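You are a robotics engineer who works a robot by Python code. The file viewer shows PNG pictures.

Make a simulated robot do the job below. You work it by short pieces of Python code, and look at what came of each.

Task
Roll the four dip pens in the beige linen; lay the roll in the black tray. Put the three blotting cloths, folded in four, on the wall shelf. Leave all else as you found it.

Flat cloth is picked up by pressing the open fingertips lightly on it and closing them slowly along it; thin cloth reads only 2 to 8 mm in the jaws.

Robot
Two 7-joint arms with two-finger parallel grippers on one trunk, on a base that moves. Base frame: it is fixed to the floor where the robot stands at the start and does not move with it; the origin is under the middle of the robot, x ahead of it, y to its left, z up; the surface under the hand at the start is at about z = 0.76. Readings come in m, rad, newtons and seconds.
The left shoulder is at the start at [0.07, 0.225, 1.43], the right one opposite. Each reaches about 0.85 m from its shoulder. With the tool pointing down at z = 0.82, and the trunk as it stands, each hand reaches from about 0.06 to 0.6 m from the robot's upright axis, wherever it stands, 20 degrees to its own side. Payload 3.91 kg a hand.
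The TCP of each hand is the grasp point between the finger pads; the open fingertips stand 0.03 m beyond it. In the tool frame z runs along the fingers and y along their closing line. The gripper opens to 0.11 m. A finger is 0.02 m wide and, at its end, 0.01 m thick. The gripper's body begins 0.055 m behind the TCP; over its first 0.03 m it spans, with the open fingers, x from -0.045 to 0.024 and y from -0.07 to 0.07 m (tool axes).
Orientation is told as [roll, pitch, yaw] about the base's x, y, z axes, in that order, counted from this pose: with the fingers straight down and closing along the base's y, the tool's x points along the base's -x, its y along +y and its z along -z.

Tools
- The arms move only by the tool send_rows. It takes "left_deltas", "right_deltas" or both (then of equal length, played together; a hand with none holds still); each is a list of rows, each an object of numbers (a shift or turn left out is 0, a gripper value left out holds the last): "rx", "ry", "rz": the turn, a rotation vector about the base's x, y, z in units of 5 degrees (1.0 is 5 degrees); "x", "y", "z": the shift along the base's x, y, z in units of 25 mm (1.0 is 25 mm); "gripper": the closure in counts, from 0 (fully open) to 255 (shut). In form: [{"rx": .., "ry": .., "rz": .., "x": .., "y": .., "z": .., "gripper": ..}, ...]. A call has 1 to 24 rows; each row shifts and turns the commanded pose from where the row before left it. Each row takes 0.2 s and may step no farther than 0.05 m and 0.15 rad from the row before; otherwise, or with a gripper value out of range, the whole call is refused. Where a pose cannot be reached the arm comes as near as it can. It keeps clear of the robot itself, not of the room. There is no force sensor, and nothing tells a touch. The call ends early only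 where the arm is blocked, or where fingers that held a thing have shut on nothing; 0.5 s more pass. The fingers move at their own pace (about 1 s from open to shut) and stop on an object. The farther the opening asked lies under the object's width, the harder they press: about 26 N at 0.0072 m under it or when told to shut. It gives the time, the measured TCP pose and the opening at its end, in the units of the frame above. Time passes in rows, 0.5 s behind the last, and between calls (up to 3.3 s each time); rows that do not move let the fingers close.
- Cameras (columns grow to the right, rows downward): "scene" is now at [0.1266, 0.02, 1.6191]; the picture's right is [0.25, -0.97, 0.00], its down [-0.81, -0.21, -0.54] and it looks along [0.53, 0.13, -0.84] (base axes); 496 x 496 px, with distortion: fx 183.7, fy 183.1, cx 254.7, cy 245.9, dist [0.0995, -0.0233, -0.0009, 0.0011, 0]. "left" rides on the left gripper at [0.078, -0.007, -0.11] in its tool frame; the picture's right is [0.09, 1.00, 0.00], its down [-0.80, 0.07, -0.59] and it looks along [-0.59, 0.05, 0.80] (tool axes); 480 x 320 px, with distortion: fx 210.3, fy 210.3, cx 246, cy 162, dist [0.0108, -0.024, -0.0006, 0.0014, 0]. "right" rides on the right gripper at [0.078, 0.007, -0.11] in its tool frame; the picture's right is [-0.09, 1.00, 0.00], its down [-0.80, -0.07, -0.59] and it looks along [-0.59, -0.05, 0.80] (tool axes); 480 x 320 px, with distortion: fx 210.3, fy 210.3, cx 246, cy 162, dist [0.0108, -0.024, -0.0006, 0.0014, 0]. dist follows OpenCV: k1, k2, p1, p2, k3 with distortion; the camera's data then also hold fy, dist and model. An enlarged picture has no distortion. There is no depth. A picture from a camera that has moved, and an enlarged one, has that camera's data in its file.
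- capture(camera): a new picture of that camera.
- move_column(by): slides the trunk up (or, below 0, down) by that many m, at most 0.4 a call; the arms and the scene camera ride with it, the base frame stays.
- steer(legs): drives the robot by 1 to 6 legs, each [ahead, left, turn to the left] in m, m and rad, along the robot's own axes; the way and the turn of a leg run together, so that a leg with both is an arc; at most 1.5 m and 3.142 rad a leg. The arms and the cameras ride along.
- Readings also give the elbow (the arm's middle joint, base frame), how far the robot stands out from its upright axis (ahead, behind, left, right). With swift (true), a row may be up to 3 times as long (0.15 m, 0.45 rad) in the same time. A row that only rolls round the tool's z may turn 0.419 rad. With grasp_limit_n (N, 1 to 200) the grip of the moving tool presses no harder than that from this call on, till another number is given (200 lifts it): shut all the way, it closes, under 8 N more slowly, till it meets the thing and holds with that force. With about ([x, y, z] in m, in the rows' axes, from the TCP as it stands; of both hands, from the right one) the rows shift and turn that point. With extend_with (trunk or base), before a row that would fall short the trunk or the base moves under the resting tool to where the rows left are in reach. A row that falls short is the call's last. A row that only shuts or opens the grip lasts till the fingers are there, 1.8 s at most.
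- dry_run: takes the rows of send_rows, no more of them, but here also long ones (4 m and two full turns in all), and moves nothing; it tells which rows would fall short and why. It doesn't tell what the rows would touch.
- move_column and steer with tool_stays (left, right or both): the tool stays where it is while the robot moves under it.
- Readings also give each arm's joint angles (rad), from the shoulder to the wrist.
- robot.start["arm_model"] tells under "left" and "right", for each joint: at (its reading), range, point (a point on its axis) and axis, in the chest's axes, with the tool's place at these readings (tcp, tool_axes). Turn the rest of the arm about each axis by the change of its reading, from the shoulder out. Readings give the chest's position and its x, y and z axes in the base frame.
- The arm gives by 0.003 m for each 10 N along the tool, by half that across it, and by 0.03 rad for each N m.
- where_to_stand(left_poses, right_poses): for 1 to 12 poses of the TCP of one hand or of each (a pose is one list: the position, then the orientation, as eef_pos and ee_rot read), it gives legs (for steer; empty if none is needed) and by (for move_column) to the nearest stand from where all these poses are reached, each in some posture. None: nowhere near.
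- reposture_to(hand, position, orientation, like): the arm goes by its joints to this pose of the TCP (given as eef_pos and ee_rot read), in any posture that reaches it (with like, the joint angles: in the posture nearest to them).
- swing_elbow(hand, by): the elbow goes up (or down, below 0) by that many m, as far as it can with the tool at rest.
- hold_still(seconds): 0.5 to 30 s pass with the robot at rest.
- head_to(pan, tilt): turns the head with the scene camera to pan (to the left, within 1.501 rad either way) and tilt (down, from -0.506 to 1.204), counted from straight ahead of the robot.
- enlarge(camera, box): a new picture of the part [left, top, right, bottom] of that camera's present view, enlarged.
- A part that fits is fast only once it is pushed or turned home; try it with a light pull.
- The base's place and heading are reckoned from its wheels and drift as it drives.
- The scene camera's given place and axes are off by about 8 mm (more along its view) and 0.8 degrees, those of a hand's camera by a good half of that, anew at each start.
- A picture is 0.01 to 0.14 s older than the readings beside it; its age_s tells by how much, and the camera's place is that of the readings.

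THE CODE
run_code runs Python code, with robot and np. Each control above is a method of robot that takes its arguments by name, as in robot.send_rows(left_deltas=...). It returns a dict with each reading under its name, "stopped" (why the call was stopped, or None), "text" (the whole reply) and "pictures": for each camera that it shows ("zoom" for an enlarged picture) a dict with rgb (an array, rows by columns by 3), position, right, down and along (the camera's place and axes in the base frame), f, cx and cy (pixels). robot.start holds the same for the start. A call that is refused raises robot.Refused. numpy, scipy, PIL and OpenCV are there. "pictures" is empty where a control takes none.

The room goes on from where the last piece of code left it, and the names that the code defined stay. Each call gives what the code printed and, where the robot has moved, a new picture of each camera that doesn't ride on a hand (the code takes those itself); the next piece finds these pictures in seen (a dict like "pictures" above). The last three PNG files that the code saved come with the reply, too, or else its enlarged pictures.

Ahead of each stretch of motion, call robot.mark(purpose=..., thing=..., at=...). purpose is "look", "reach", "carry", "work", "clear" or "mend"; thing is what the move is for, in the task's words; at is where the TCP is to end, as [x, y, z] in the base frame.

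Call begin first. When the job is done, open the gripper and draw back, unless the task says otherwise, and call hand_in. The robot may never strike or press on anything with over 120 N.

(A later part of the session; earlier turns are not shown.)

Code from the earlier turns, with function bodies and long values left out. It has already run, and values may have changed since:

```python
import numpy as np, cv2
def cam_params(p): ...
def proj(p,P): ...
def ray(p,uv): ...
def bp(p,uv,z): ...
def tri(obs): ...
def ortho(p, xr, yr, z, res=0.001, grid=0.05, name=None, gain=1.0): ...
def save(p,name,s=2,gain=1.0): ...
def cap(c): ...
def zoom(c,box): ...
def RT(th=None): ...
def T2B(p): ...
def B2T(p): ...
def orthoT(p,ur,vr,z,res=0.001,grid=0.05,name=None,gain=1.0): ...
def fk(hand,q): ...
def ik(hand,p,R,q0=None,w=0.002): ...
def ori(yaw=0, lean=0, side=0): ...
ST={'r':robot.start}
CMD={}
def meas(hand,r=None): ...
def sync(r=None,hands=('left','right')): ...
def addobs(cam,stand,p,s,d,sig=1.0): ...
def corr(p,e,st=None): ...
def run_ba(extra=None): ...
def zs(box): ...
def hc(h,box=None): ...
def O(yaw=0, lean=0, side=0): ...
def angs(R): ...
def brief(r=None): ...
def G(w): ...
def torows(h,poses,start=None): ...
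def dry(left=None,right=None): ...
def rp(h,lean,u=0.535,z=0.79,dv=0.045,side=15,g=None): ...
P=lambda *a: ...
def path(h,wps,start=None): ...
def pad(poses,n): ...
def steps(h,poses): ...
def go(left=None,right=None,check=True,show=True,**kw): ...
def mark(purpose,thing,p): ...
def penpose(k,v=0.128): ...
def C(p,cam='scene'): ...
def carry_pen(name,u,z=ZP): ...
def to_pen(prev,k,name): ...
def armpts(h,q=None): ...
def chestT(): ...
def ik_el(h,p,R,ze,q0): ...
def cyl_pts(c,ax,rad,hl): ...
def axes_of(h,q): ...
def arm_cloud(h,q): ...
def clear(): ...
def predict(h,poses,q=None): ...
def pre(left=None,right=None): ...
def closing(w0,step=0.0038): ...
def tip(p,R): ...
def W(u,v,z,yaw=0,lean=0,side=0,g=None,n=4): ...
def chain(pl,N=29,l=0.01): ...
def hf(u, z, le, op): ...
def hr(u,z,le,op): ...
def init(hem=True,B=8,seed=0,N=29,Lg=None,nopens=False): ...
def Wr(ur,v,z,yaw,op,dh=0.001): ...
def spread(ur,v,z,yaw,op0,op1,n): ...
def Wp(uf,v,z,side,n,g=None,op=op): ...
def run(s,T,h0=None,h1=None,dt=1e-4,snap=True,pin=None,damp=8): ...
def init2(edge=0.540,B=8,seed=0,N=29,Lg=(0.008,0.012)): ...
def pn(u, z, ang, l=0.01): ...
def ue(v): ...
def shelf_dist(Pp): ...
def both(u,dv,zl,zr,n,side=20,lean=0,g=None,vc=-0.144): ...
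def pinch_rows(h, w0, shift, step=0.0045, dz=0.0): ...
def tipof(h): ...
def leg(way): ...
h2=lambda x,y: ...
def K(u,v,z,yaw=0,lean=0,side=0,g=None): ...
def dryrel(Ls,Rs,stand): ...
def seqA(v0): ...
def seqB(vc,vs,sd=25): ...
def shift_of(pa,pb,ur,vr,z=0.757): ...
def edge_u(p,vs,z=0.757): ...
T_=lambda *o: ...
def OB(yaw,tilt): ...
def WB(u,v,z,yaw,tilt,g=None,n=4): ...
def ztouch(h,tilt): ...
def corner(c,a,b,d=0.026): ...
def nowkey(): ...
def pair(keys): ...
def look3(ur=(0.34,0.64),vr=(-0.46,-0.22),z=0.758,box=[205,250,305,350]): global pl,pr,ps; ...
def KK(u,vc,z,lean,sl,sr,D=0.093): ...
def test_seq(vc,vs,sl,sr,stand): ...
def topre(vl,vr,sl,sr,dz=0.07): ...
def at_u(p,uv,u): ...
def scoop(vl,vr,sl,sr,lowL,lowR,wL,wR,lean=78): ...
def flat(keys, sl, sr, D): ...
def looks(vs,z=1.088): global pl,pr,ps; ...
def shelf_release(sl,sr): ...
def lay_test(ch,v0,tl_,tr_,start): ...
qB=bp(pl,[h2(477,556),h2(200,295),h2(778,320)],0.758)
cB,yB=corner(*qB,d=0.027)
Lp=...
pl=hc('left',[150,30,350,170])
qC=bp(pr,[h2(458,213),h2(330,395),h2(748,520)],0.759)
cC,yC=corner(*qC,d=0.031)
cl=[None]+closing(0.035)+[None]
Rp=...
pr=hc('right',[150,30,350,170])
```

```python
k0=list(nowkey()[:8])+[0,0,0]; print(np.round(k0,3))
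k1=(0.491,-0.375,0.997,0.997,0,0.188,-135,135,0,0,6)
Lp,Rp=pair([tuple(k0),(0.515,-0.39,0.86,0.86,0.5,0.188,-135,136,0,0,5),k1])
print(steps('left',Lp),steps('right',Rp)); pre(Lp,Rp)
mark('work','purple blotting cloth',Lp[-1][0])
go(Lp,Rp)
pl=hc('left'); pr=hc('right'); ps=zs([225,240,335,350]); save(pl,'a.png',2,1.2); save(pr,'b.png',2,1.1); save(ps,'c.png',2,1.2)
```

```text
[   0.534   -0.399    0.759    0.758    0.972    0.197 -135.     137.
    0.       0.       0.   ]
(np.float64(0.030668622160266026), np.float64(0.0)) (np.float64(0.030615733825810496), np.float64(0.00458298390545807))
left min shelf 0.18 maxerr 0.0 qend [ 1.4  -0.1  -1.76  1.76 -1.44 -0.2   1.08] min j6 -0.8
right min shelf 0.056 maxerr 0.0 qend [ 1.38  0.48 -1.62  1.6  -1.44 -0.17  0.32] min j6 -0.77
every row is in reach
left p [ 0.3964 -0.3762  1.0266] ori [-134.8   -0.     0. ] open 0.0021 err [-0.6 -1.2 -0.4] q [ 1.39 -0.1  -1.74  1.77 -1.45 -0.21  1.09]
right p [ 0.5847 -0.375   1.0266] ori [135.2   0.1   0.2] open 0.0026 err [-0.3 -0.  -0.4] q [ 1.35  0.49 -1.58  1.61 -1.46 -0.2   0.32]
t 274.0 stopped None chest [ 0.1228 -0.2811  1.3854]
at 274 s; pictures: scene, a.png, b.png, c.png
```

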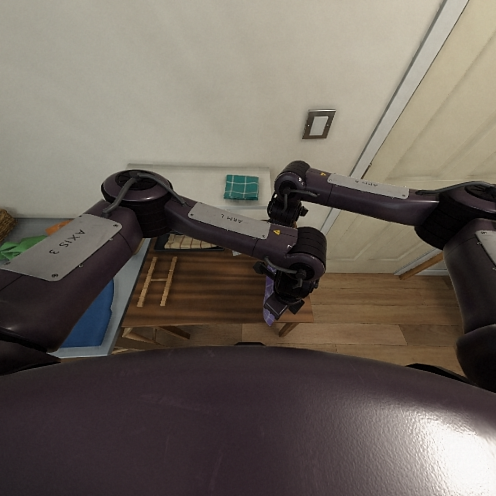

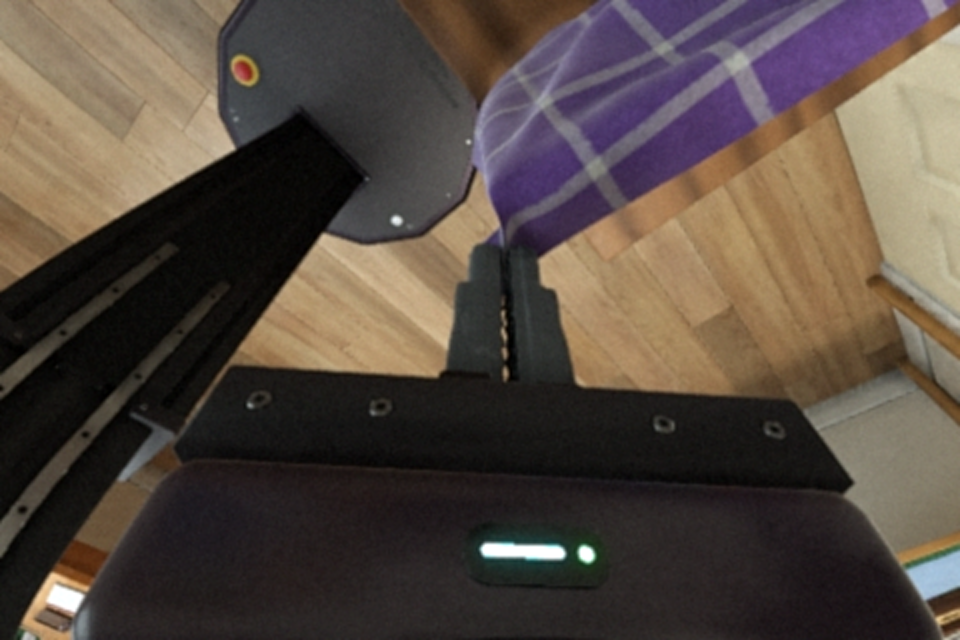

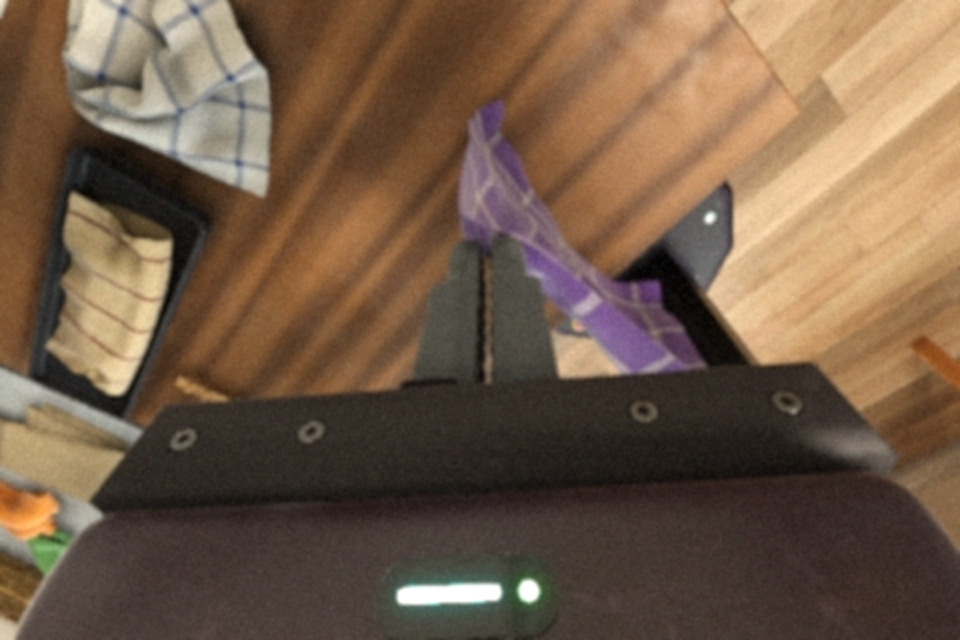

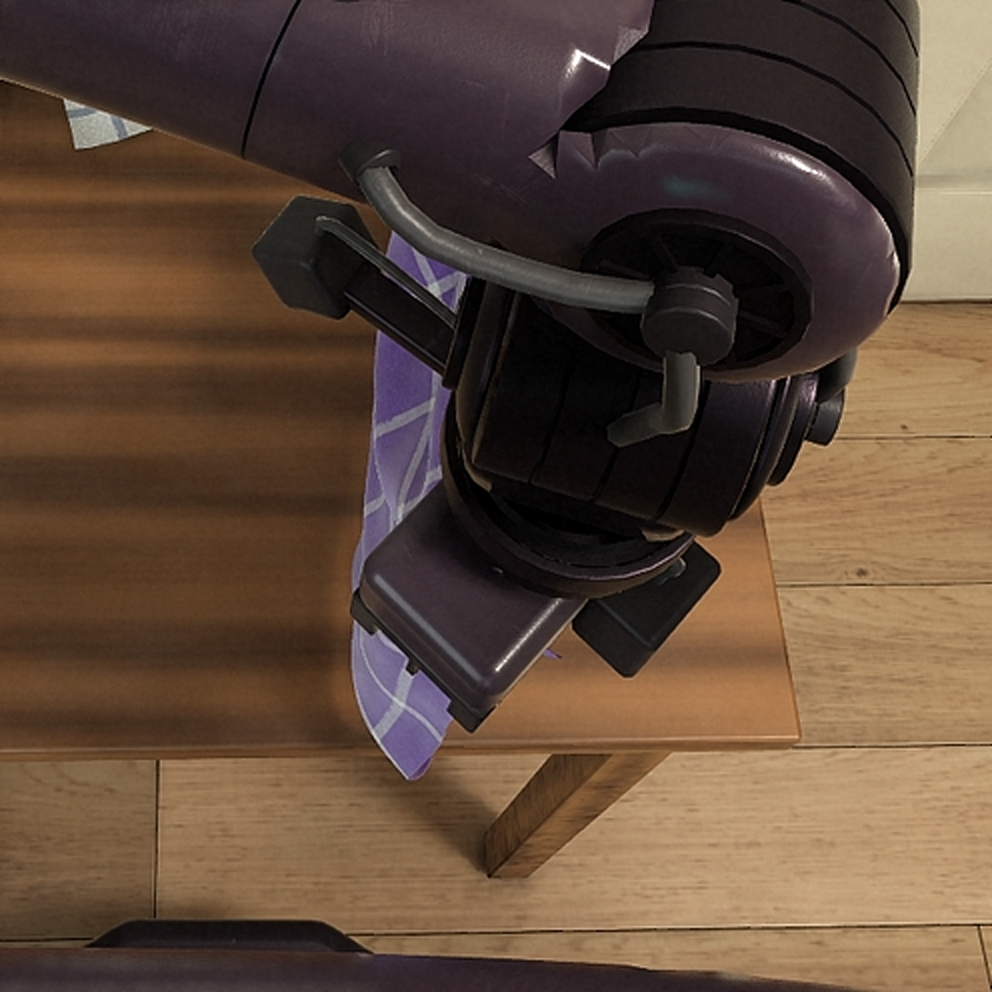

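```python
k3=(0.491,-0.218,0.864,0.864,0,0.189,-135,135,0,0,5)
Lp,Rp=pair([k1,(0.491,-0.357,0.962,0.962,0,0.189,-135,135,0,0,3),(0.491,-0.287,0.915,0.915,0,0.189,-135,135,0,0,4),k3])
print(steps('left',Lp),steps('right',Rp)); pre(Lp,Rp)
mark('work','purple blotting cloth',Lp[-1][0])
go(Lp,Rp)
look3(vr=(-0.41,-0.17))
```

```text
(np.float64(0.023543397962688044), np.float64(0.0)) (np.float64(0.023543397962688044), np.float64(0.0))
left min shelf 0.238 maxerr 0.0 qend [ 1.25  0.37 -2.09  1.91 -1.05 -0.49  0.71] min j6 -0.49
right min shelf 0.07 maxerr 0.0 qend [ 1.16 -0.12 -1.77  0.89 -1.2  -0.23  0.22] min j6 -0.25
every row is in reach
left p [ 0.3966 -0.2184  0.8937] ori [-134.8   -0.1   -0.1] open 0.0021 err [ 0.1 -0.4 -0.3] q [ 1.25  0.36 -2.09  1.91 -1.05 -0.49  0.72]
right p [ 0.5859 -0.2192  0.8935] ori [135.2   0.1   0.1] open 0.0026 err [ 0.4 -1.2 -0.5] q [ 1.22 -0.12 -1.89  0.93 -1.14 -0.12  0.29]
t 280.4 stopped None chest [ 0.1228 -0.279   1.3856]
at 280 s; pictures: scene, c.png, a.png, b.png
```

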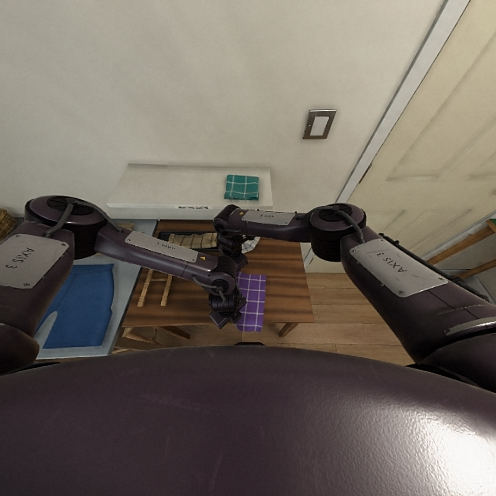

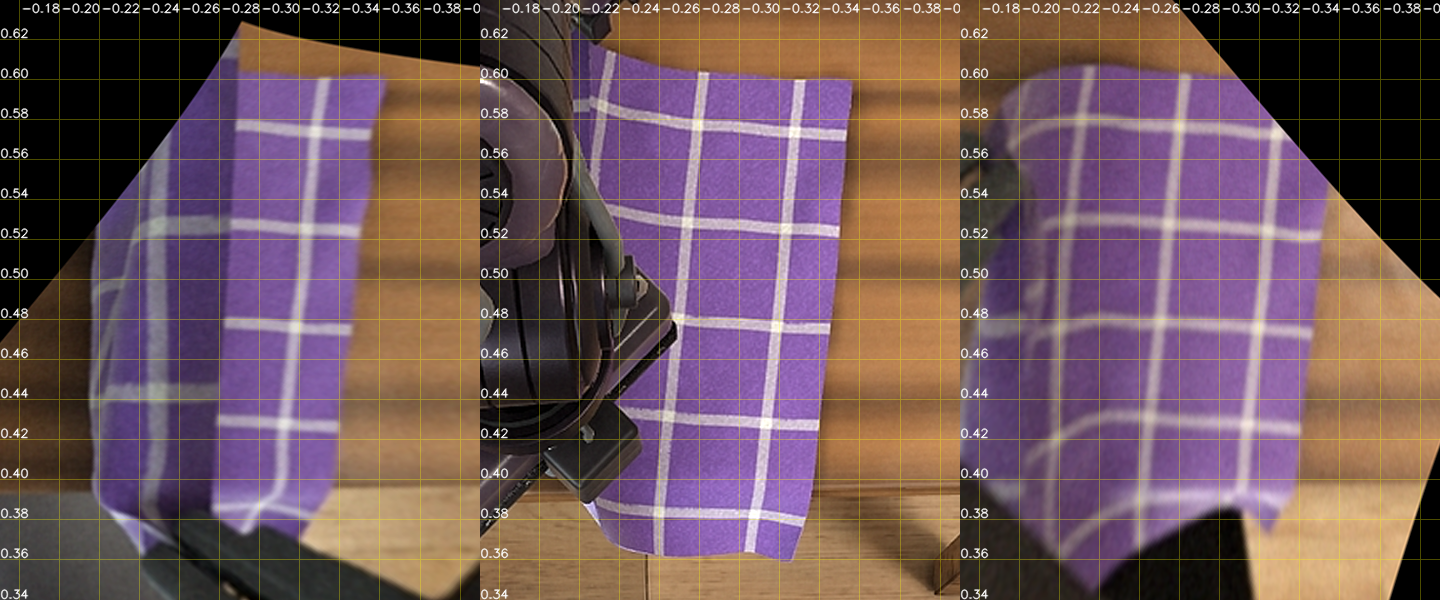

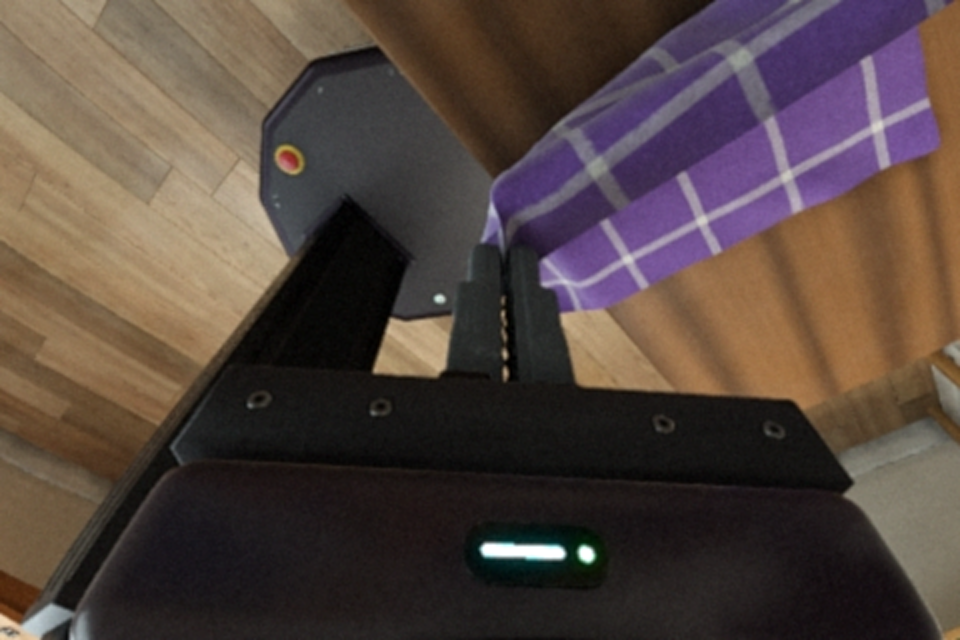

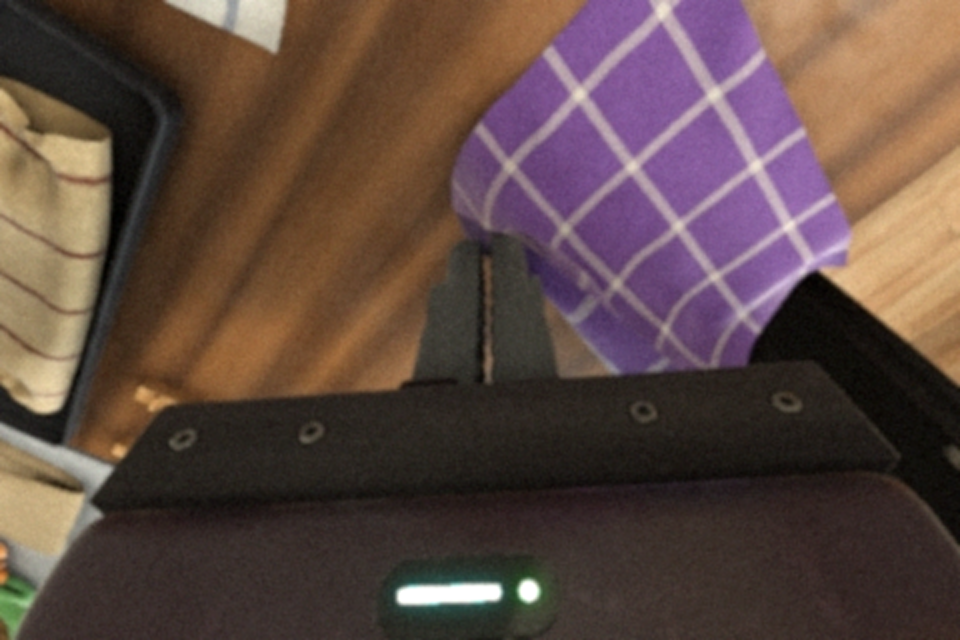

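```python
k5=(0.479,-0.329,0.766,0.768,-4.5,0.189,-139,131,0,0,3)
Lp,Rp=pair([k3,(0.487,-0.252,0.852,0.852,-1.5,0.189,-136,134,0,0,2),(0.482,-0.298,0.818,0.819,-3.5,0.189,-138,132,0,0,3),k5])
print(steps('left',Lp),steps('right',Rp)); pre(Lp,Rp)
mark('work','purple blotting cloth',Lp[-1][0])
go(Lp,Rp)
look3(vr=(-0.41,-0.17))
```

```text
(np.float64(0.024866508331629948), np.float64(0.01288770959427447)) (np.float64(0.025132158400231287), np.float64(0.012887709594274445))
left min shelf 0.238 maxerr 0.0 qend [ 1.01 -0.04 -2.15  1.37 -0.93 -0.45  0.58] min j6 -0.48
right min shelf 0.069 maxerr 0.0 qend [ 1.09  0.13 -1.99  1.   -0.91 -0.17  0.19] min j6 -0.18
every row is in reach
left p [ 0.3849 -0.3224  0.7954] ori [-138.9   -0.2   -0.2] open 0.0021 err [ 0.1 -0.8 -0.6] q [ 1.02 -0.04 -2.16  1.37 -0.92 -0.44  0.58]
right p [ 0.5732 -0.3375  0.7972] ori [131.1   0.1  -0.1] open 0.0026 err [ 0.  -1.1 -0.8] q [ 1.07  0.13 -1.97  0.99 -0.92 -0.18  0.18]
t 283.3 stopped None chest [ 0.1223 -0.2803  1.3863]
at 283 s; pictures: scene, c.png, a.png, b.png
```

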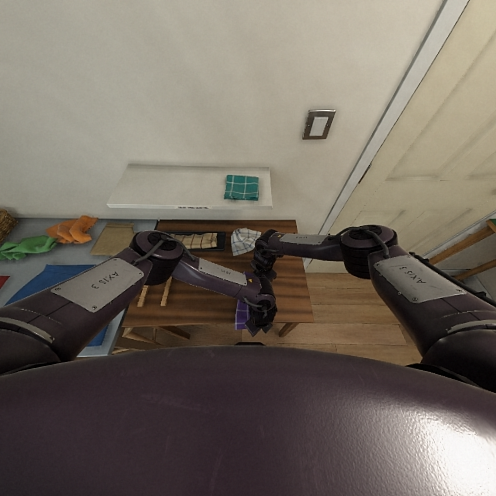

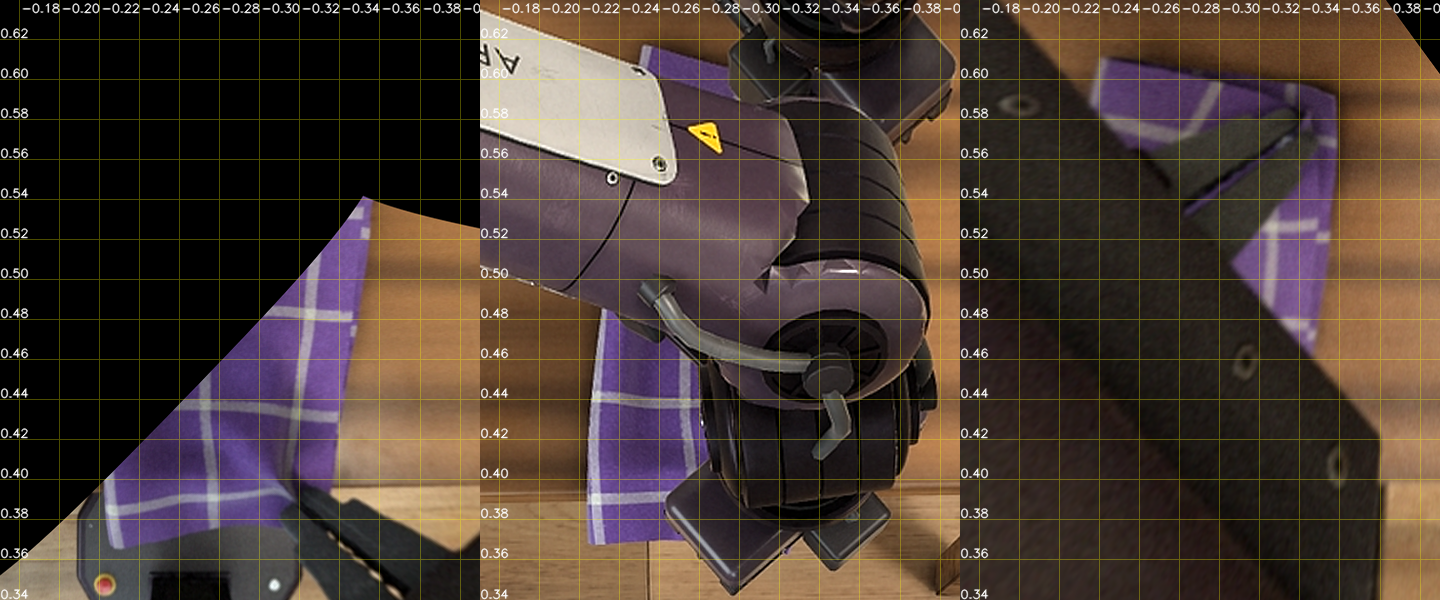

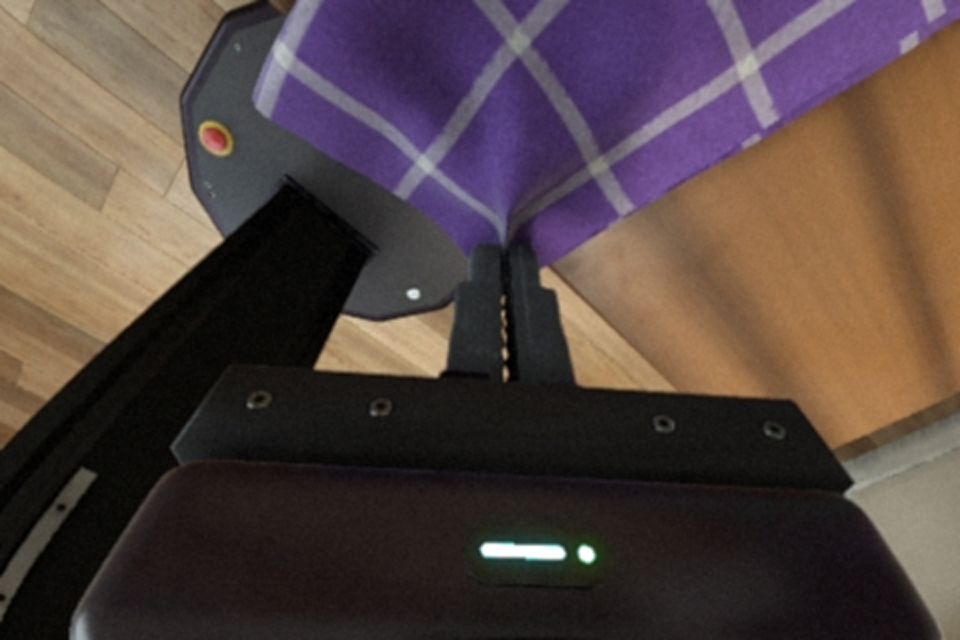

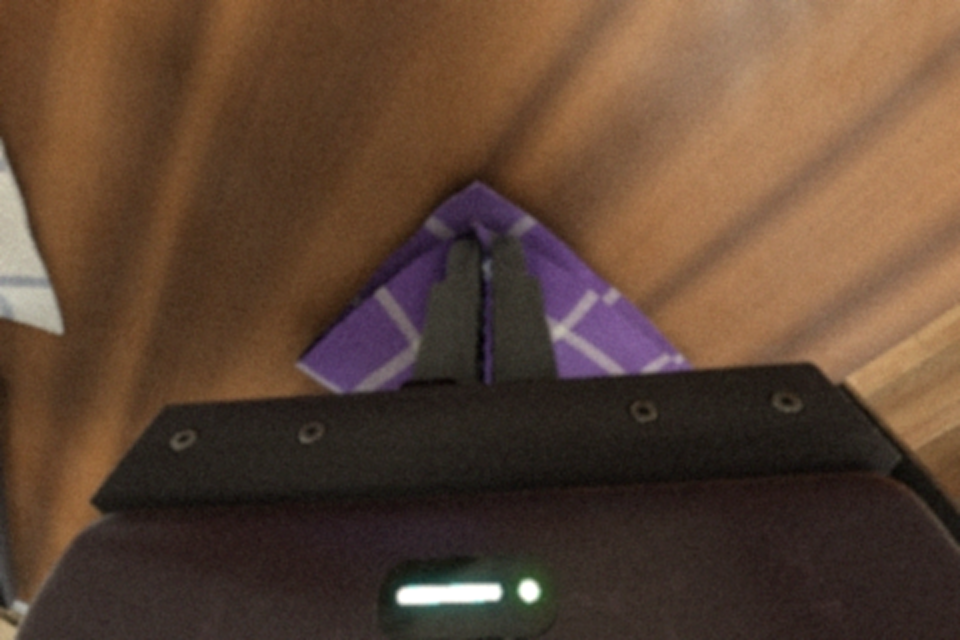

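```python
def topre2(vl,vr,sl,sr,z):
    Lp=path('left',[(None,None,G(0.029),3),(CMD['left'][0]+[0,0,0.03],None,None,2),W(0.355,vl-0.03,0.815,-112,38,-sl*0.6,G(0.05),8),W(0.343,vl+0.006,z,-90,78,-sl,G(0.068),9)])
    Rp=path('right',[(None,None,G(0.033),3),(CMD['right'][0]+[0,0,0.035],None,None,2),W(0.45,vr-0.07,0.845,110,38,sr*0.8,G(0.05),8),W(0.343,vr-0.006,z,90,78,sr,G(0.076),9)])
    return Lp,Rp
Lp,Rp=topre2(-0.236,-0.325,25,25,0.802)
print(steps('left',Lp),steps('right',Rp)); pre(Lp,Rp)
```

```text
(np.float64(0.01580544074710777), np.float64(0.13340691824600628)) (np.float64(0.026749713139154627), np.float64(0.1283979938690885))
left min shelf 0.24 maxerr 0.0 qend [-0.1   0.35 -1.81  0.97  1.44  0.16 -0.61] min j6 -1.18
right min shelf 0.07 maxerr 0.0 qend [-0.09  0.35 -1.83  0.97  1.44  0.15 -0.61] min j6 -0.7
every row is in reach
at 283 s; pictures: scene
```

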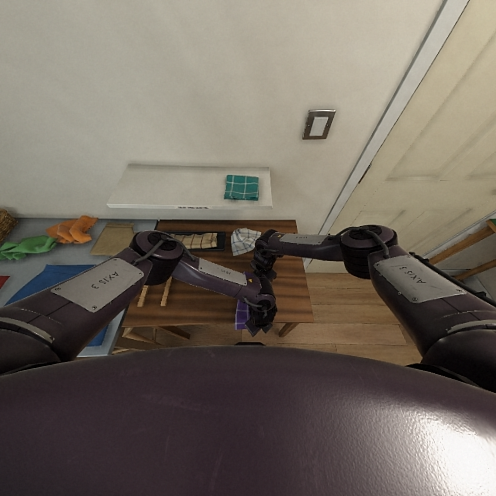

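```python
def topre2(vl,vr,sl,sr,z,wl,wr,yl=-112,yr=110):
    Lp=path('left',[(None,None,G(0.029),3),(CMD['left'][0]+[0,0,0.03],None,None,2),W(0.355,vl-0.03,0.815,yl,38,-sl*0.6,None,8),W(0.343,vl+0.006,z,-90,78,-sl,[None]*6+[G(wl),None,None],9)])
    Rp=path('right',[(None,None,G(0.033),3),(CMD['right'][0]+[0,0,0.035],None,None,2),W(0.45,vr-0.07,0.845,yr,38,sr*0.8,None,8),W(0.343,vr-0.006,z,90,78,sr,[None]*7+[G(wr),None],9)])
    return Lp,Rp
Lp,Rp=topre2(-0.236,-0.325,25,25,0.805,0.068,0.074)
mark('reach','purple blotting cloth',Lp[-1][0]-[0,0,0.06])
go(Lp,Rp)
pl0=hc('left'); pr0=hc('right')
r=robot.move_column(by=-0.06); sync(r); brief()
pl=hc('left'); pr=hc('right'); ps=zs([220,262,290,340]); save(pl,'a.png',2,1.3); save(pr,'b.png',2,1.1); save(ps,'c.png',2,1.2)
```

```text
left p [ 0.316  -0.2184  0.81  ] ori [-90.1  77.6 -25.3] open 0.0681 err [-0.4 -1.1 -0.7] q [-0.16  0.38 -1.66  1.05  1.33  0.27 -0.7 ]
right p [ 0.317  -0.3444  0.8102] ori [90.  77.8 25. ] open 0.0736 err [ 0.5 -0.8 -0.5] q [-0.13  0.38 -1.73  1.04  1.37  0.22 -0.66]
t 292.1 stopped None chest [ 0.1174 -0.2797  1.3856]
left p [ 0.3163 -0.2184  0.7508] ori [-90.1  77.6 -25.3] open 0.0681 err [0. 0. 0.] q [-0.18  0.39 -1.63  1.06  1.31  0.29 -0.71]
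right p [ 0.3165 -0.3446  0.7501] ori [90.  77.8 25. ] open 0.0736 err [0. 0. 0.] q [-0.13  0.38 -1.73  1.03  1.37  0.22 -0.66]
t 293.4 stopped None chest [ 0.1174 -0.2797  1.3258]
at 293 s; pictures: scene, a.png, b.png, c.png
```

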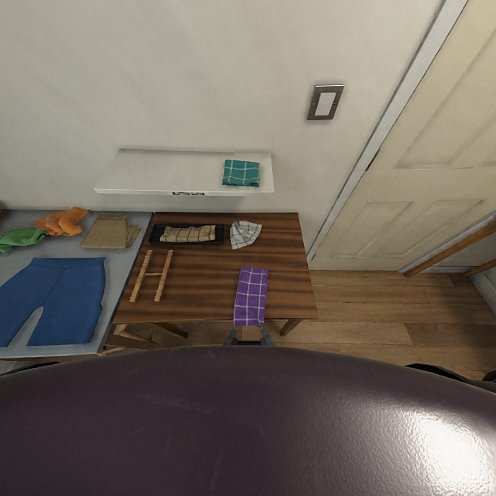

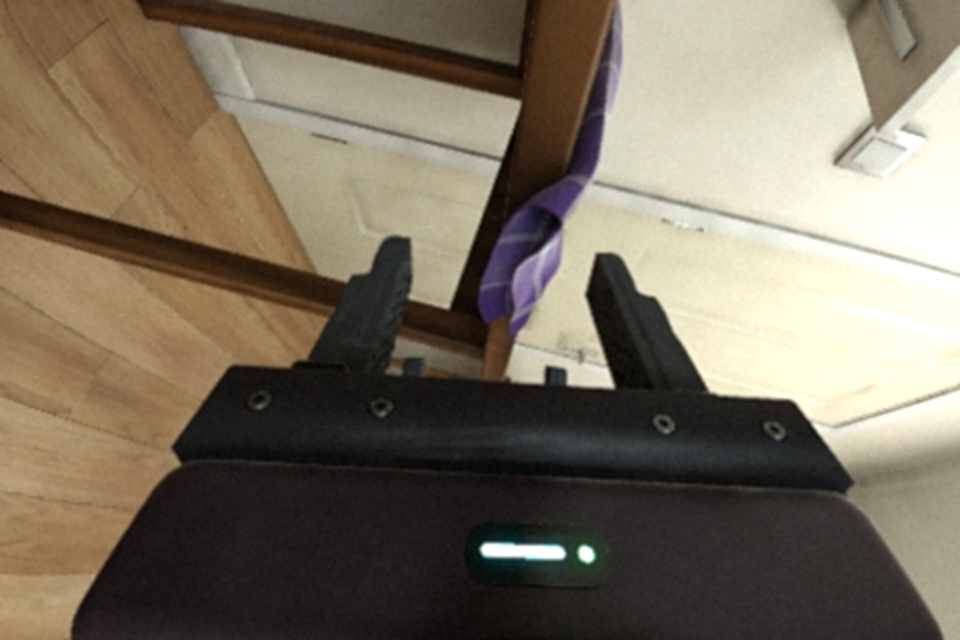

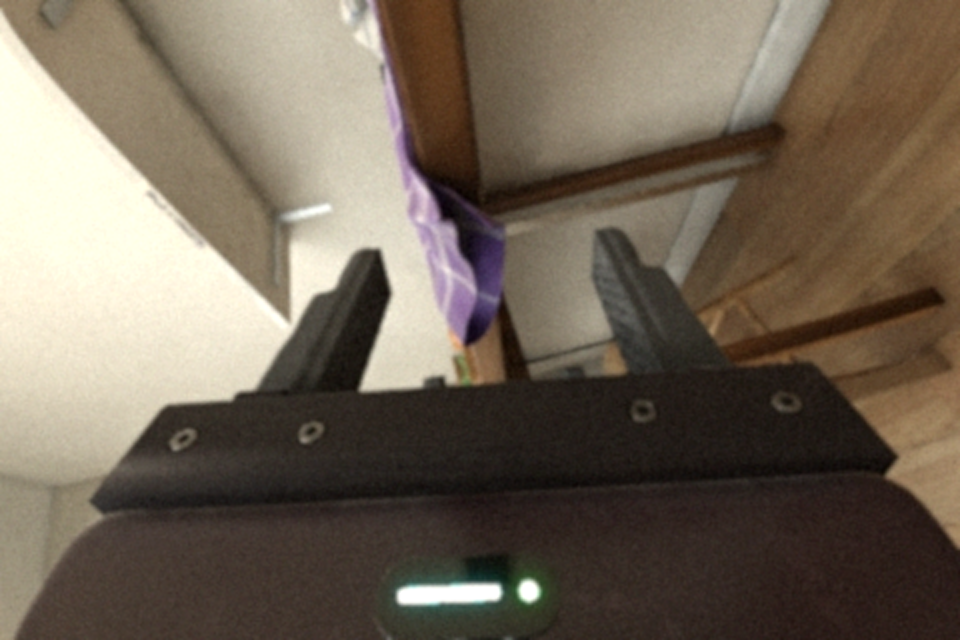

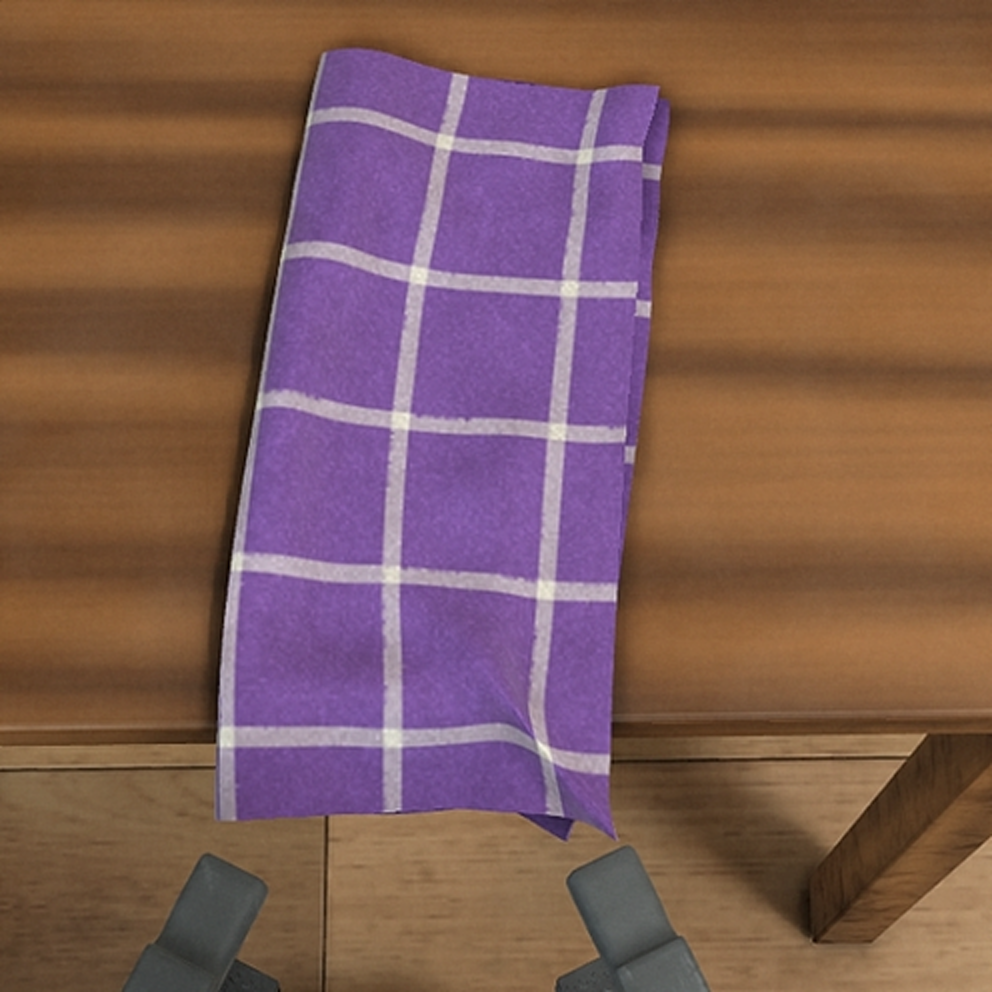

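```python
zl=hc('left',[215,70,315,185]); save(zl,'a.png',2,1.5); zr=hc('right',[180,70,290,185]); save(zr,'b.png',2,1.2)
print('upper corner',T_((pr,(452,222)),(ps,(617,840)),(pl,(513,342))))
print('lower corner',T_((pr,(505,225)),(ps,(568,840)),(pl,(487,322))))
print('crease',T_((pl,(540,206)),(ps,(217,820)),(pr,(467,345))))
```

```text
upper corner (array([ 0.364 , -0.3369,  0.7546]), [0.0028753031792797265, 0.0025511724882301824, 0.003351533442375343])
lower corner (array([ 0.3668, -0.3245,  0.735 ]), [0.0037281930698504755, 0.001616465902071129, 0.00408096238999801])
crease (array([ 0.3687, -0.2223,  0.7562]), [0.0037008142502365136, 0.0012103299007572648, 0.0036962931618958403])
at 293 s; pictures: a.png, b.png
```

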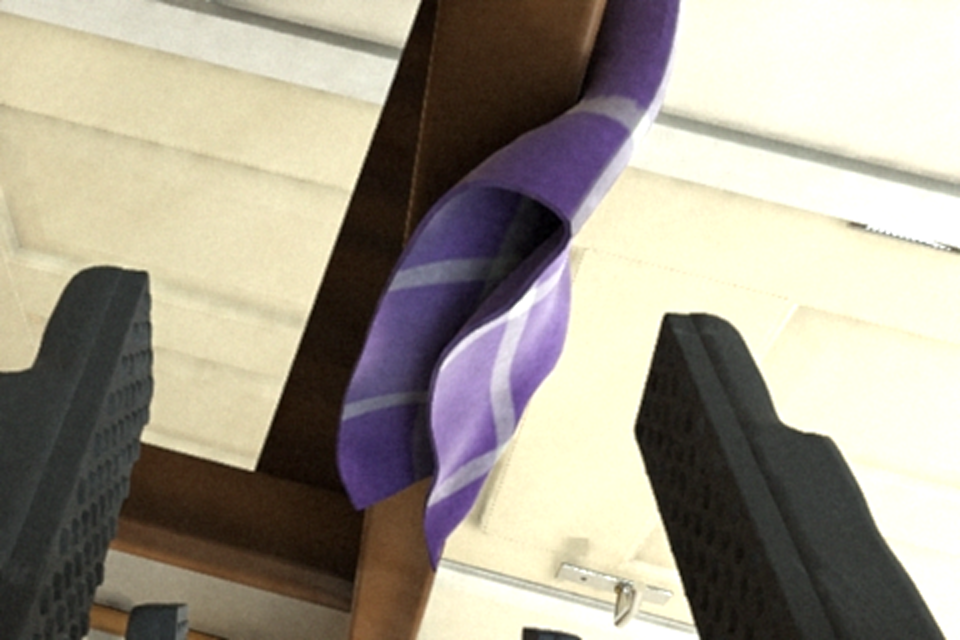

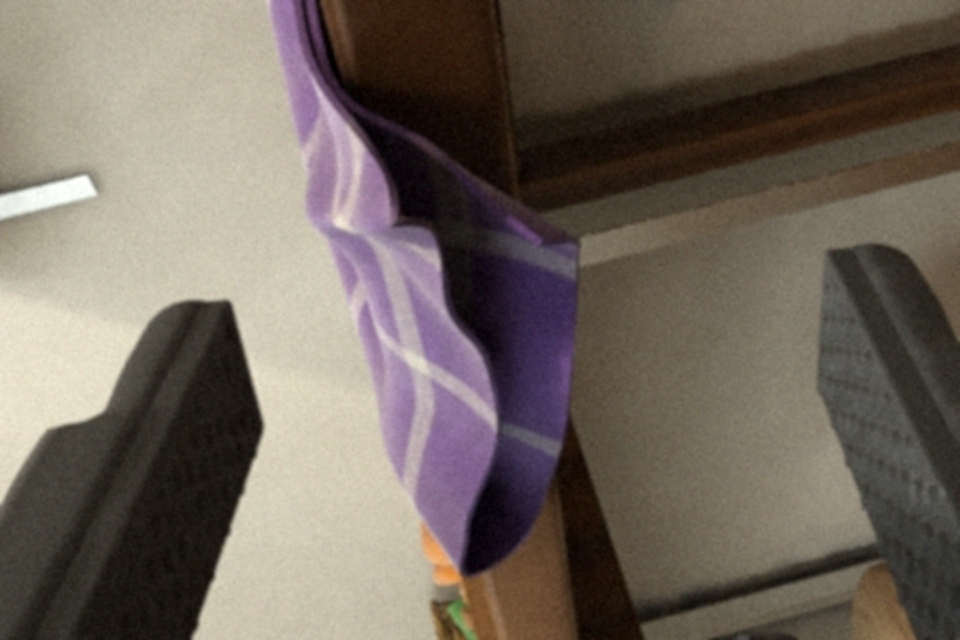

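```python
def scoop2(vl,vr,sl,sr,lowL,lowR,wL,wR,lean=78):
    c_,s_=np.cos(np.radians(lean)),np.sin(np.radians(lean))
    out=[]
    for h,v,yw,sd,low,w in (('left',vl,-90,-sl,lowL,wL),('right',vr,90,sr,lowR,wR)):
        cen=lambda a,w:(a[0]+w/2*c_,v,a[1]+w/2*s_)
        wp=[W(*cen(low[0],w),yw,lean,sd,None,3),W(*cen(low[1],w),yw,lean,sd,None,2),W(*cen(low[2],w),yw,lean,sd,None,2),
            W(*cen(low[3],0.026),yw,lean,sd,[G(w*0.75),G(w*0.55),G(0.026),None],4)]
        out.append(path(h,wp))
    return out
Lp,Rp=scoop2(-0.235,-0.324,25,25,[(0.386,0.716),(0.385,0.728),(0.381,0.736),(0.379,0.747)],[(0.387,0.711),(0.386,0.726),(0.378,0.734),(0.376,0.747)],0.068,0.074)
print(steps('left',Lp),steps('right',Rp)); pre(Lp,Rp)
mark('reach','purple blotting cloth',Lp[-1][0])
go(Lp,Rp)
zl=hc('left',[195,50,325,160]); save(zl,'a.png',2,1.5); zr=hc('right',[180,60,310,180]); save(zr,'b.png',2,1.2); ps=zs([220,305,280,350]); save(ps,'c.png',2,1.2)
```

```text
(np.float64(0.024300674465385076), np.float64(0.003523230955473259)) (np.float64(0.025158993834427452), np.float64(0.0017648022802964345))
left min shelf 0.511 maxerr 0.0 qend [-0.1   0.44 -1.63  1.19  1.26  0.22 -0.76] min j6 0.2
right min shelf 0.521 maxerr 0.0 qend [-0.05  0.43 -1.74  1.16  1.31  0.16 -0.72] min j6 0.13
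every row is in reach
left p [ 0.355  -0.2225  0.7644] ori [-89.8  78.5 -24.7] open 0.026 err [-0.1 -0.2 -1. ] q [-0.15  0.43 -1.56  1.18  1.22  0.28 -0.78]
right p [ 0.3518 -0.3363  0.7649] ori [90. 78. 25.] open 0.0257 err [-0.3  0.4 -0.5] q [-0.12  0.44 -1.6   1.18  1.23  0.25 -0.78]
t 296.0 stopped None chest [ 0.1177 -0.2797  1.3262]
at 296 s; pictures: scene, a.png, b.png, c.png
```

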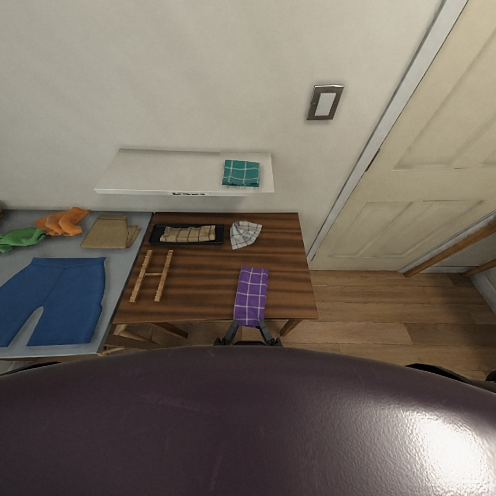

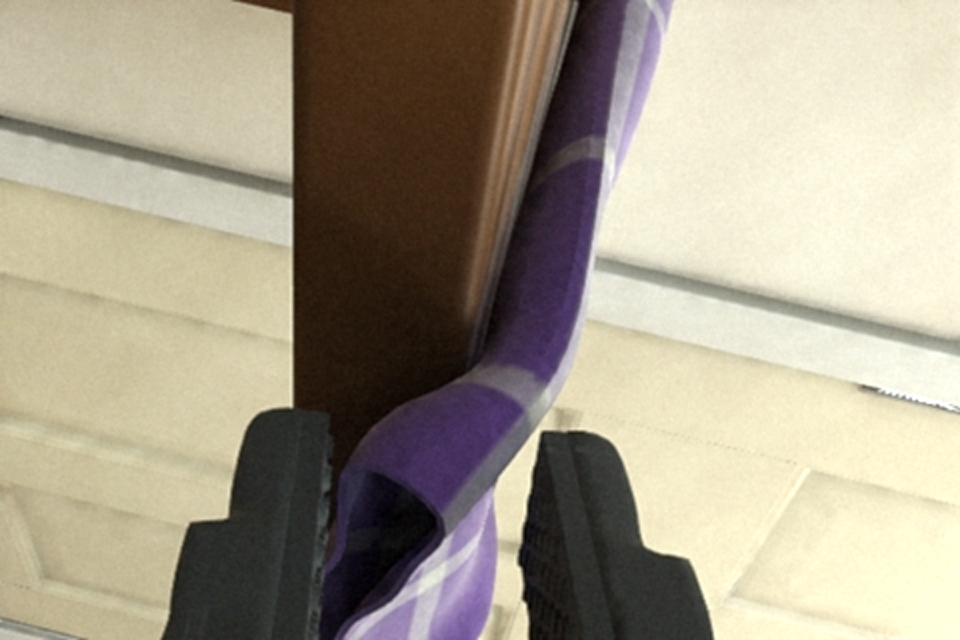

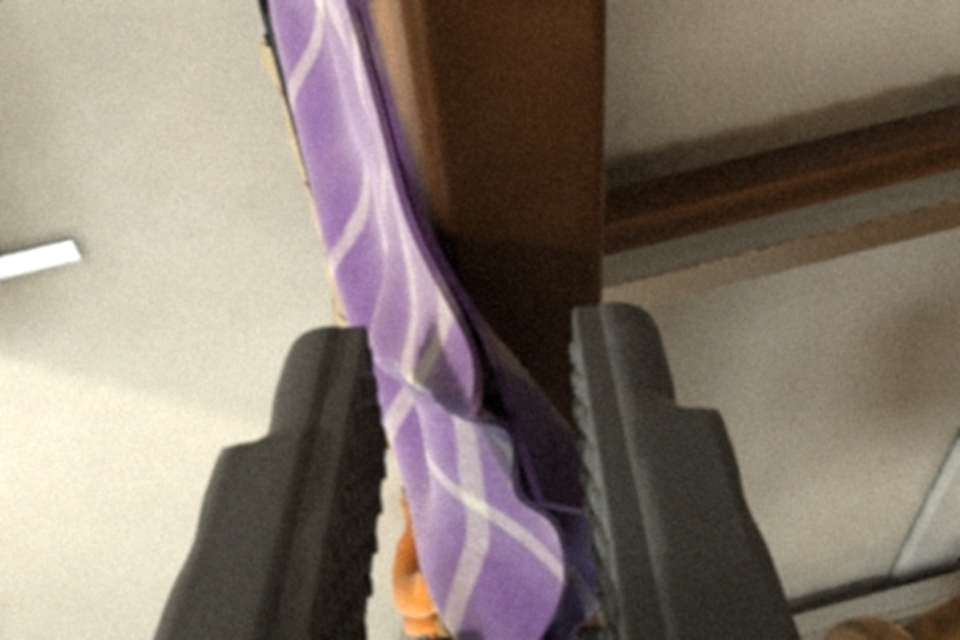

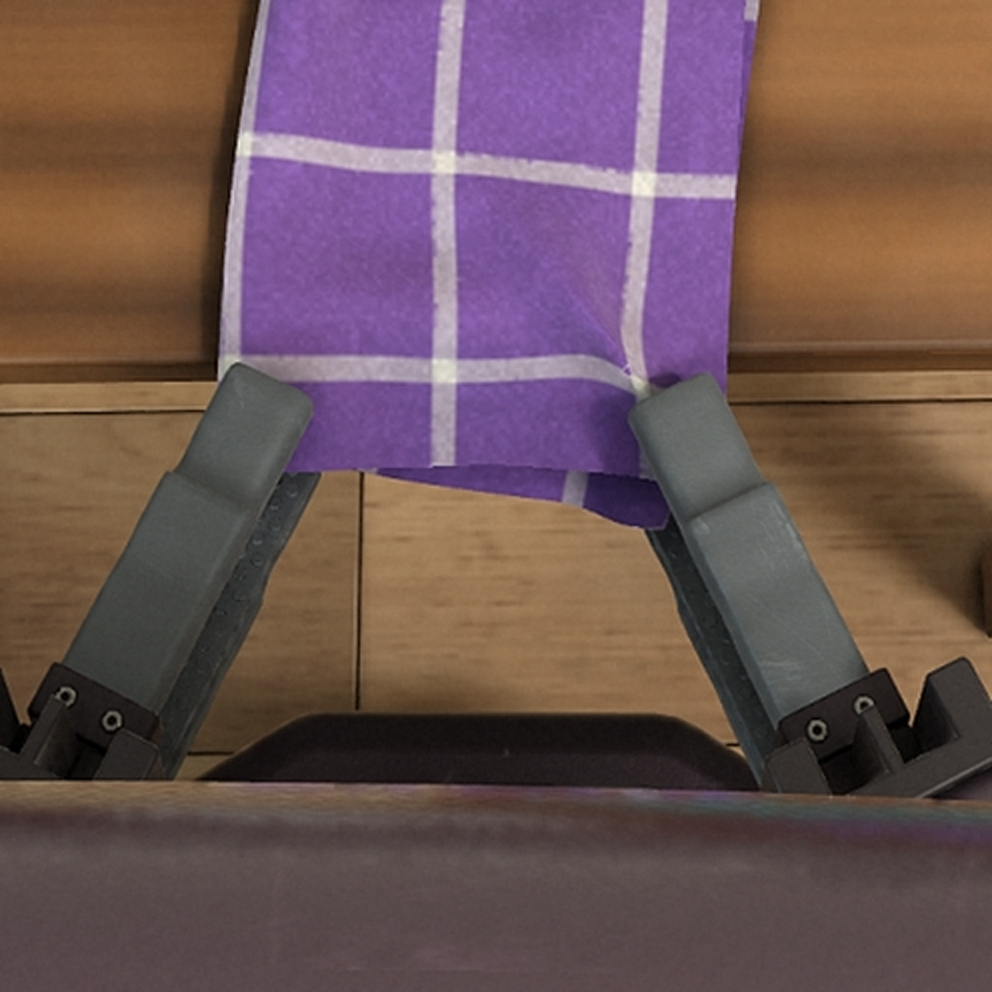

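```python
Lp=path('left',[W(0.383,-0.234,0.761,-90,78,-25,[G(0.016),255,None],3)])
Rp=path('right',[W(0.380,-0.324,0.761,90,78,25,[G(0.016),255,None],3)])
go(Lp,Rp)
assert min(ST['r']['left_opening'],ST['r']['right_opening'])>0.001
ps=zs([220,305,280,350]); save(ps,'a.png',2,1.2)
f0=(0.3815,-0.279,0.761,78,0.003,0)
f1=(0.59,-0.279,0.975,45,-0.003,6)
La,Ra=flat([f0,(0.392,-0.279,0.797,75,0.002,2),(0.455,-0.279,0.87,62,0,3),f1],25,25,0.090)
print(steps('left',La),steps('right',Ra)); pre(La,Ra)
mark('carry','purple blotting cloth',La[-1][0])
go(La,Ra)
r=robot.move_column(by=0.11); sync(r); brief()
pl=hc('left'); pr=hc('right'); ps=zs([205,200,305,320]); save(pl,'b.png',2,1.3); save(ps,'c.png',2,1.2)
```

```text
left p [ 0.3564 -0.2217  0.7674] ori [-89.7  79.  -24.8] open 0.0029 err [-0.  -0.4  0.7] q [-0.14  0.44 -1.56  1.19  1.23  0.28 -0.78]
right p [ 0.3525 -0.3364  0.7663] ori [90. 78. 25.] open 0.0026 err [-0.9  0.3 -0.4] q [-0.12  0.44 -1.6   1.2   1.23  0.25 -0.78]
t 297.6 stopped None chest [ 0.1171 -0.2798  1.3262]
(np.float64(0.03914484318309522), np.float64(0.08726668977182724)) (np.float64(0.039276481883990695), np.float64(0.08726668977182724))
left min shelf 0.207 maxerr 0.0 qend [ 0.47  0.93 -1.07  2.17 -0.3  -0.77 -0.01] min j6 -0.77
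right min shelf 0.212 maxerr 0.0 qend [ 0.5   0.91 -1.1   2.16 -0.29 -0.76 -0.01] min j6 -0.77
every row is in reach
left p [ 0.5695 -0.2217  0.9946] ori [-89.9  45.2 -25.2] open 0.0029 err [-0.2 -0.4 -0.7] q [ 0.5   0.95 -1.12  2.19 -0.26 -0.76 -0.02]
right p [ 0.5719 -0.3365  0.9925] ori [89.9 45.2 25. ] open 0.0026 err [ 0.1  0.1 -0.7] q [ 0.52  0.93 -1.13  2.17 -0.26 -0.77 -0.02]
t 300.8 stopped None chest [ 0.1208 -0.2797  1.3255]
left p [ 0.5698 -0.2219  1.1036] ori [-89.9  45.2 -25.2] open 0.0029 err [0. 0. 0.] q [ 0.5   0.95 -1.12  2.19 -0.25 -0.76 -0.02]
right p [ 0.5721 -0.3363  1.1018] ori [89.9 45.1 25. ] open 0.0026 err [0. 0. 0.] q [ 0.54  0.93 -1.15  2.17 -0.26 -0.77 -0.01]
t 302.8 stopped None chest [ 0.1212 -0.2797  1.4357]
at 303 s; pictures: scene, a.png, b.png, c.png
```

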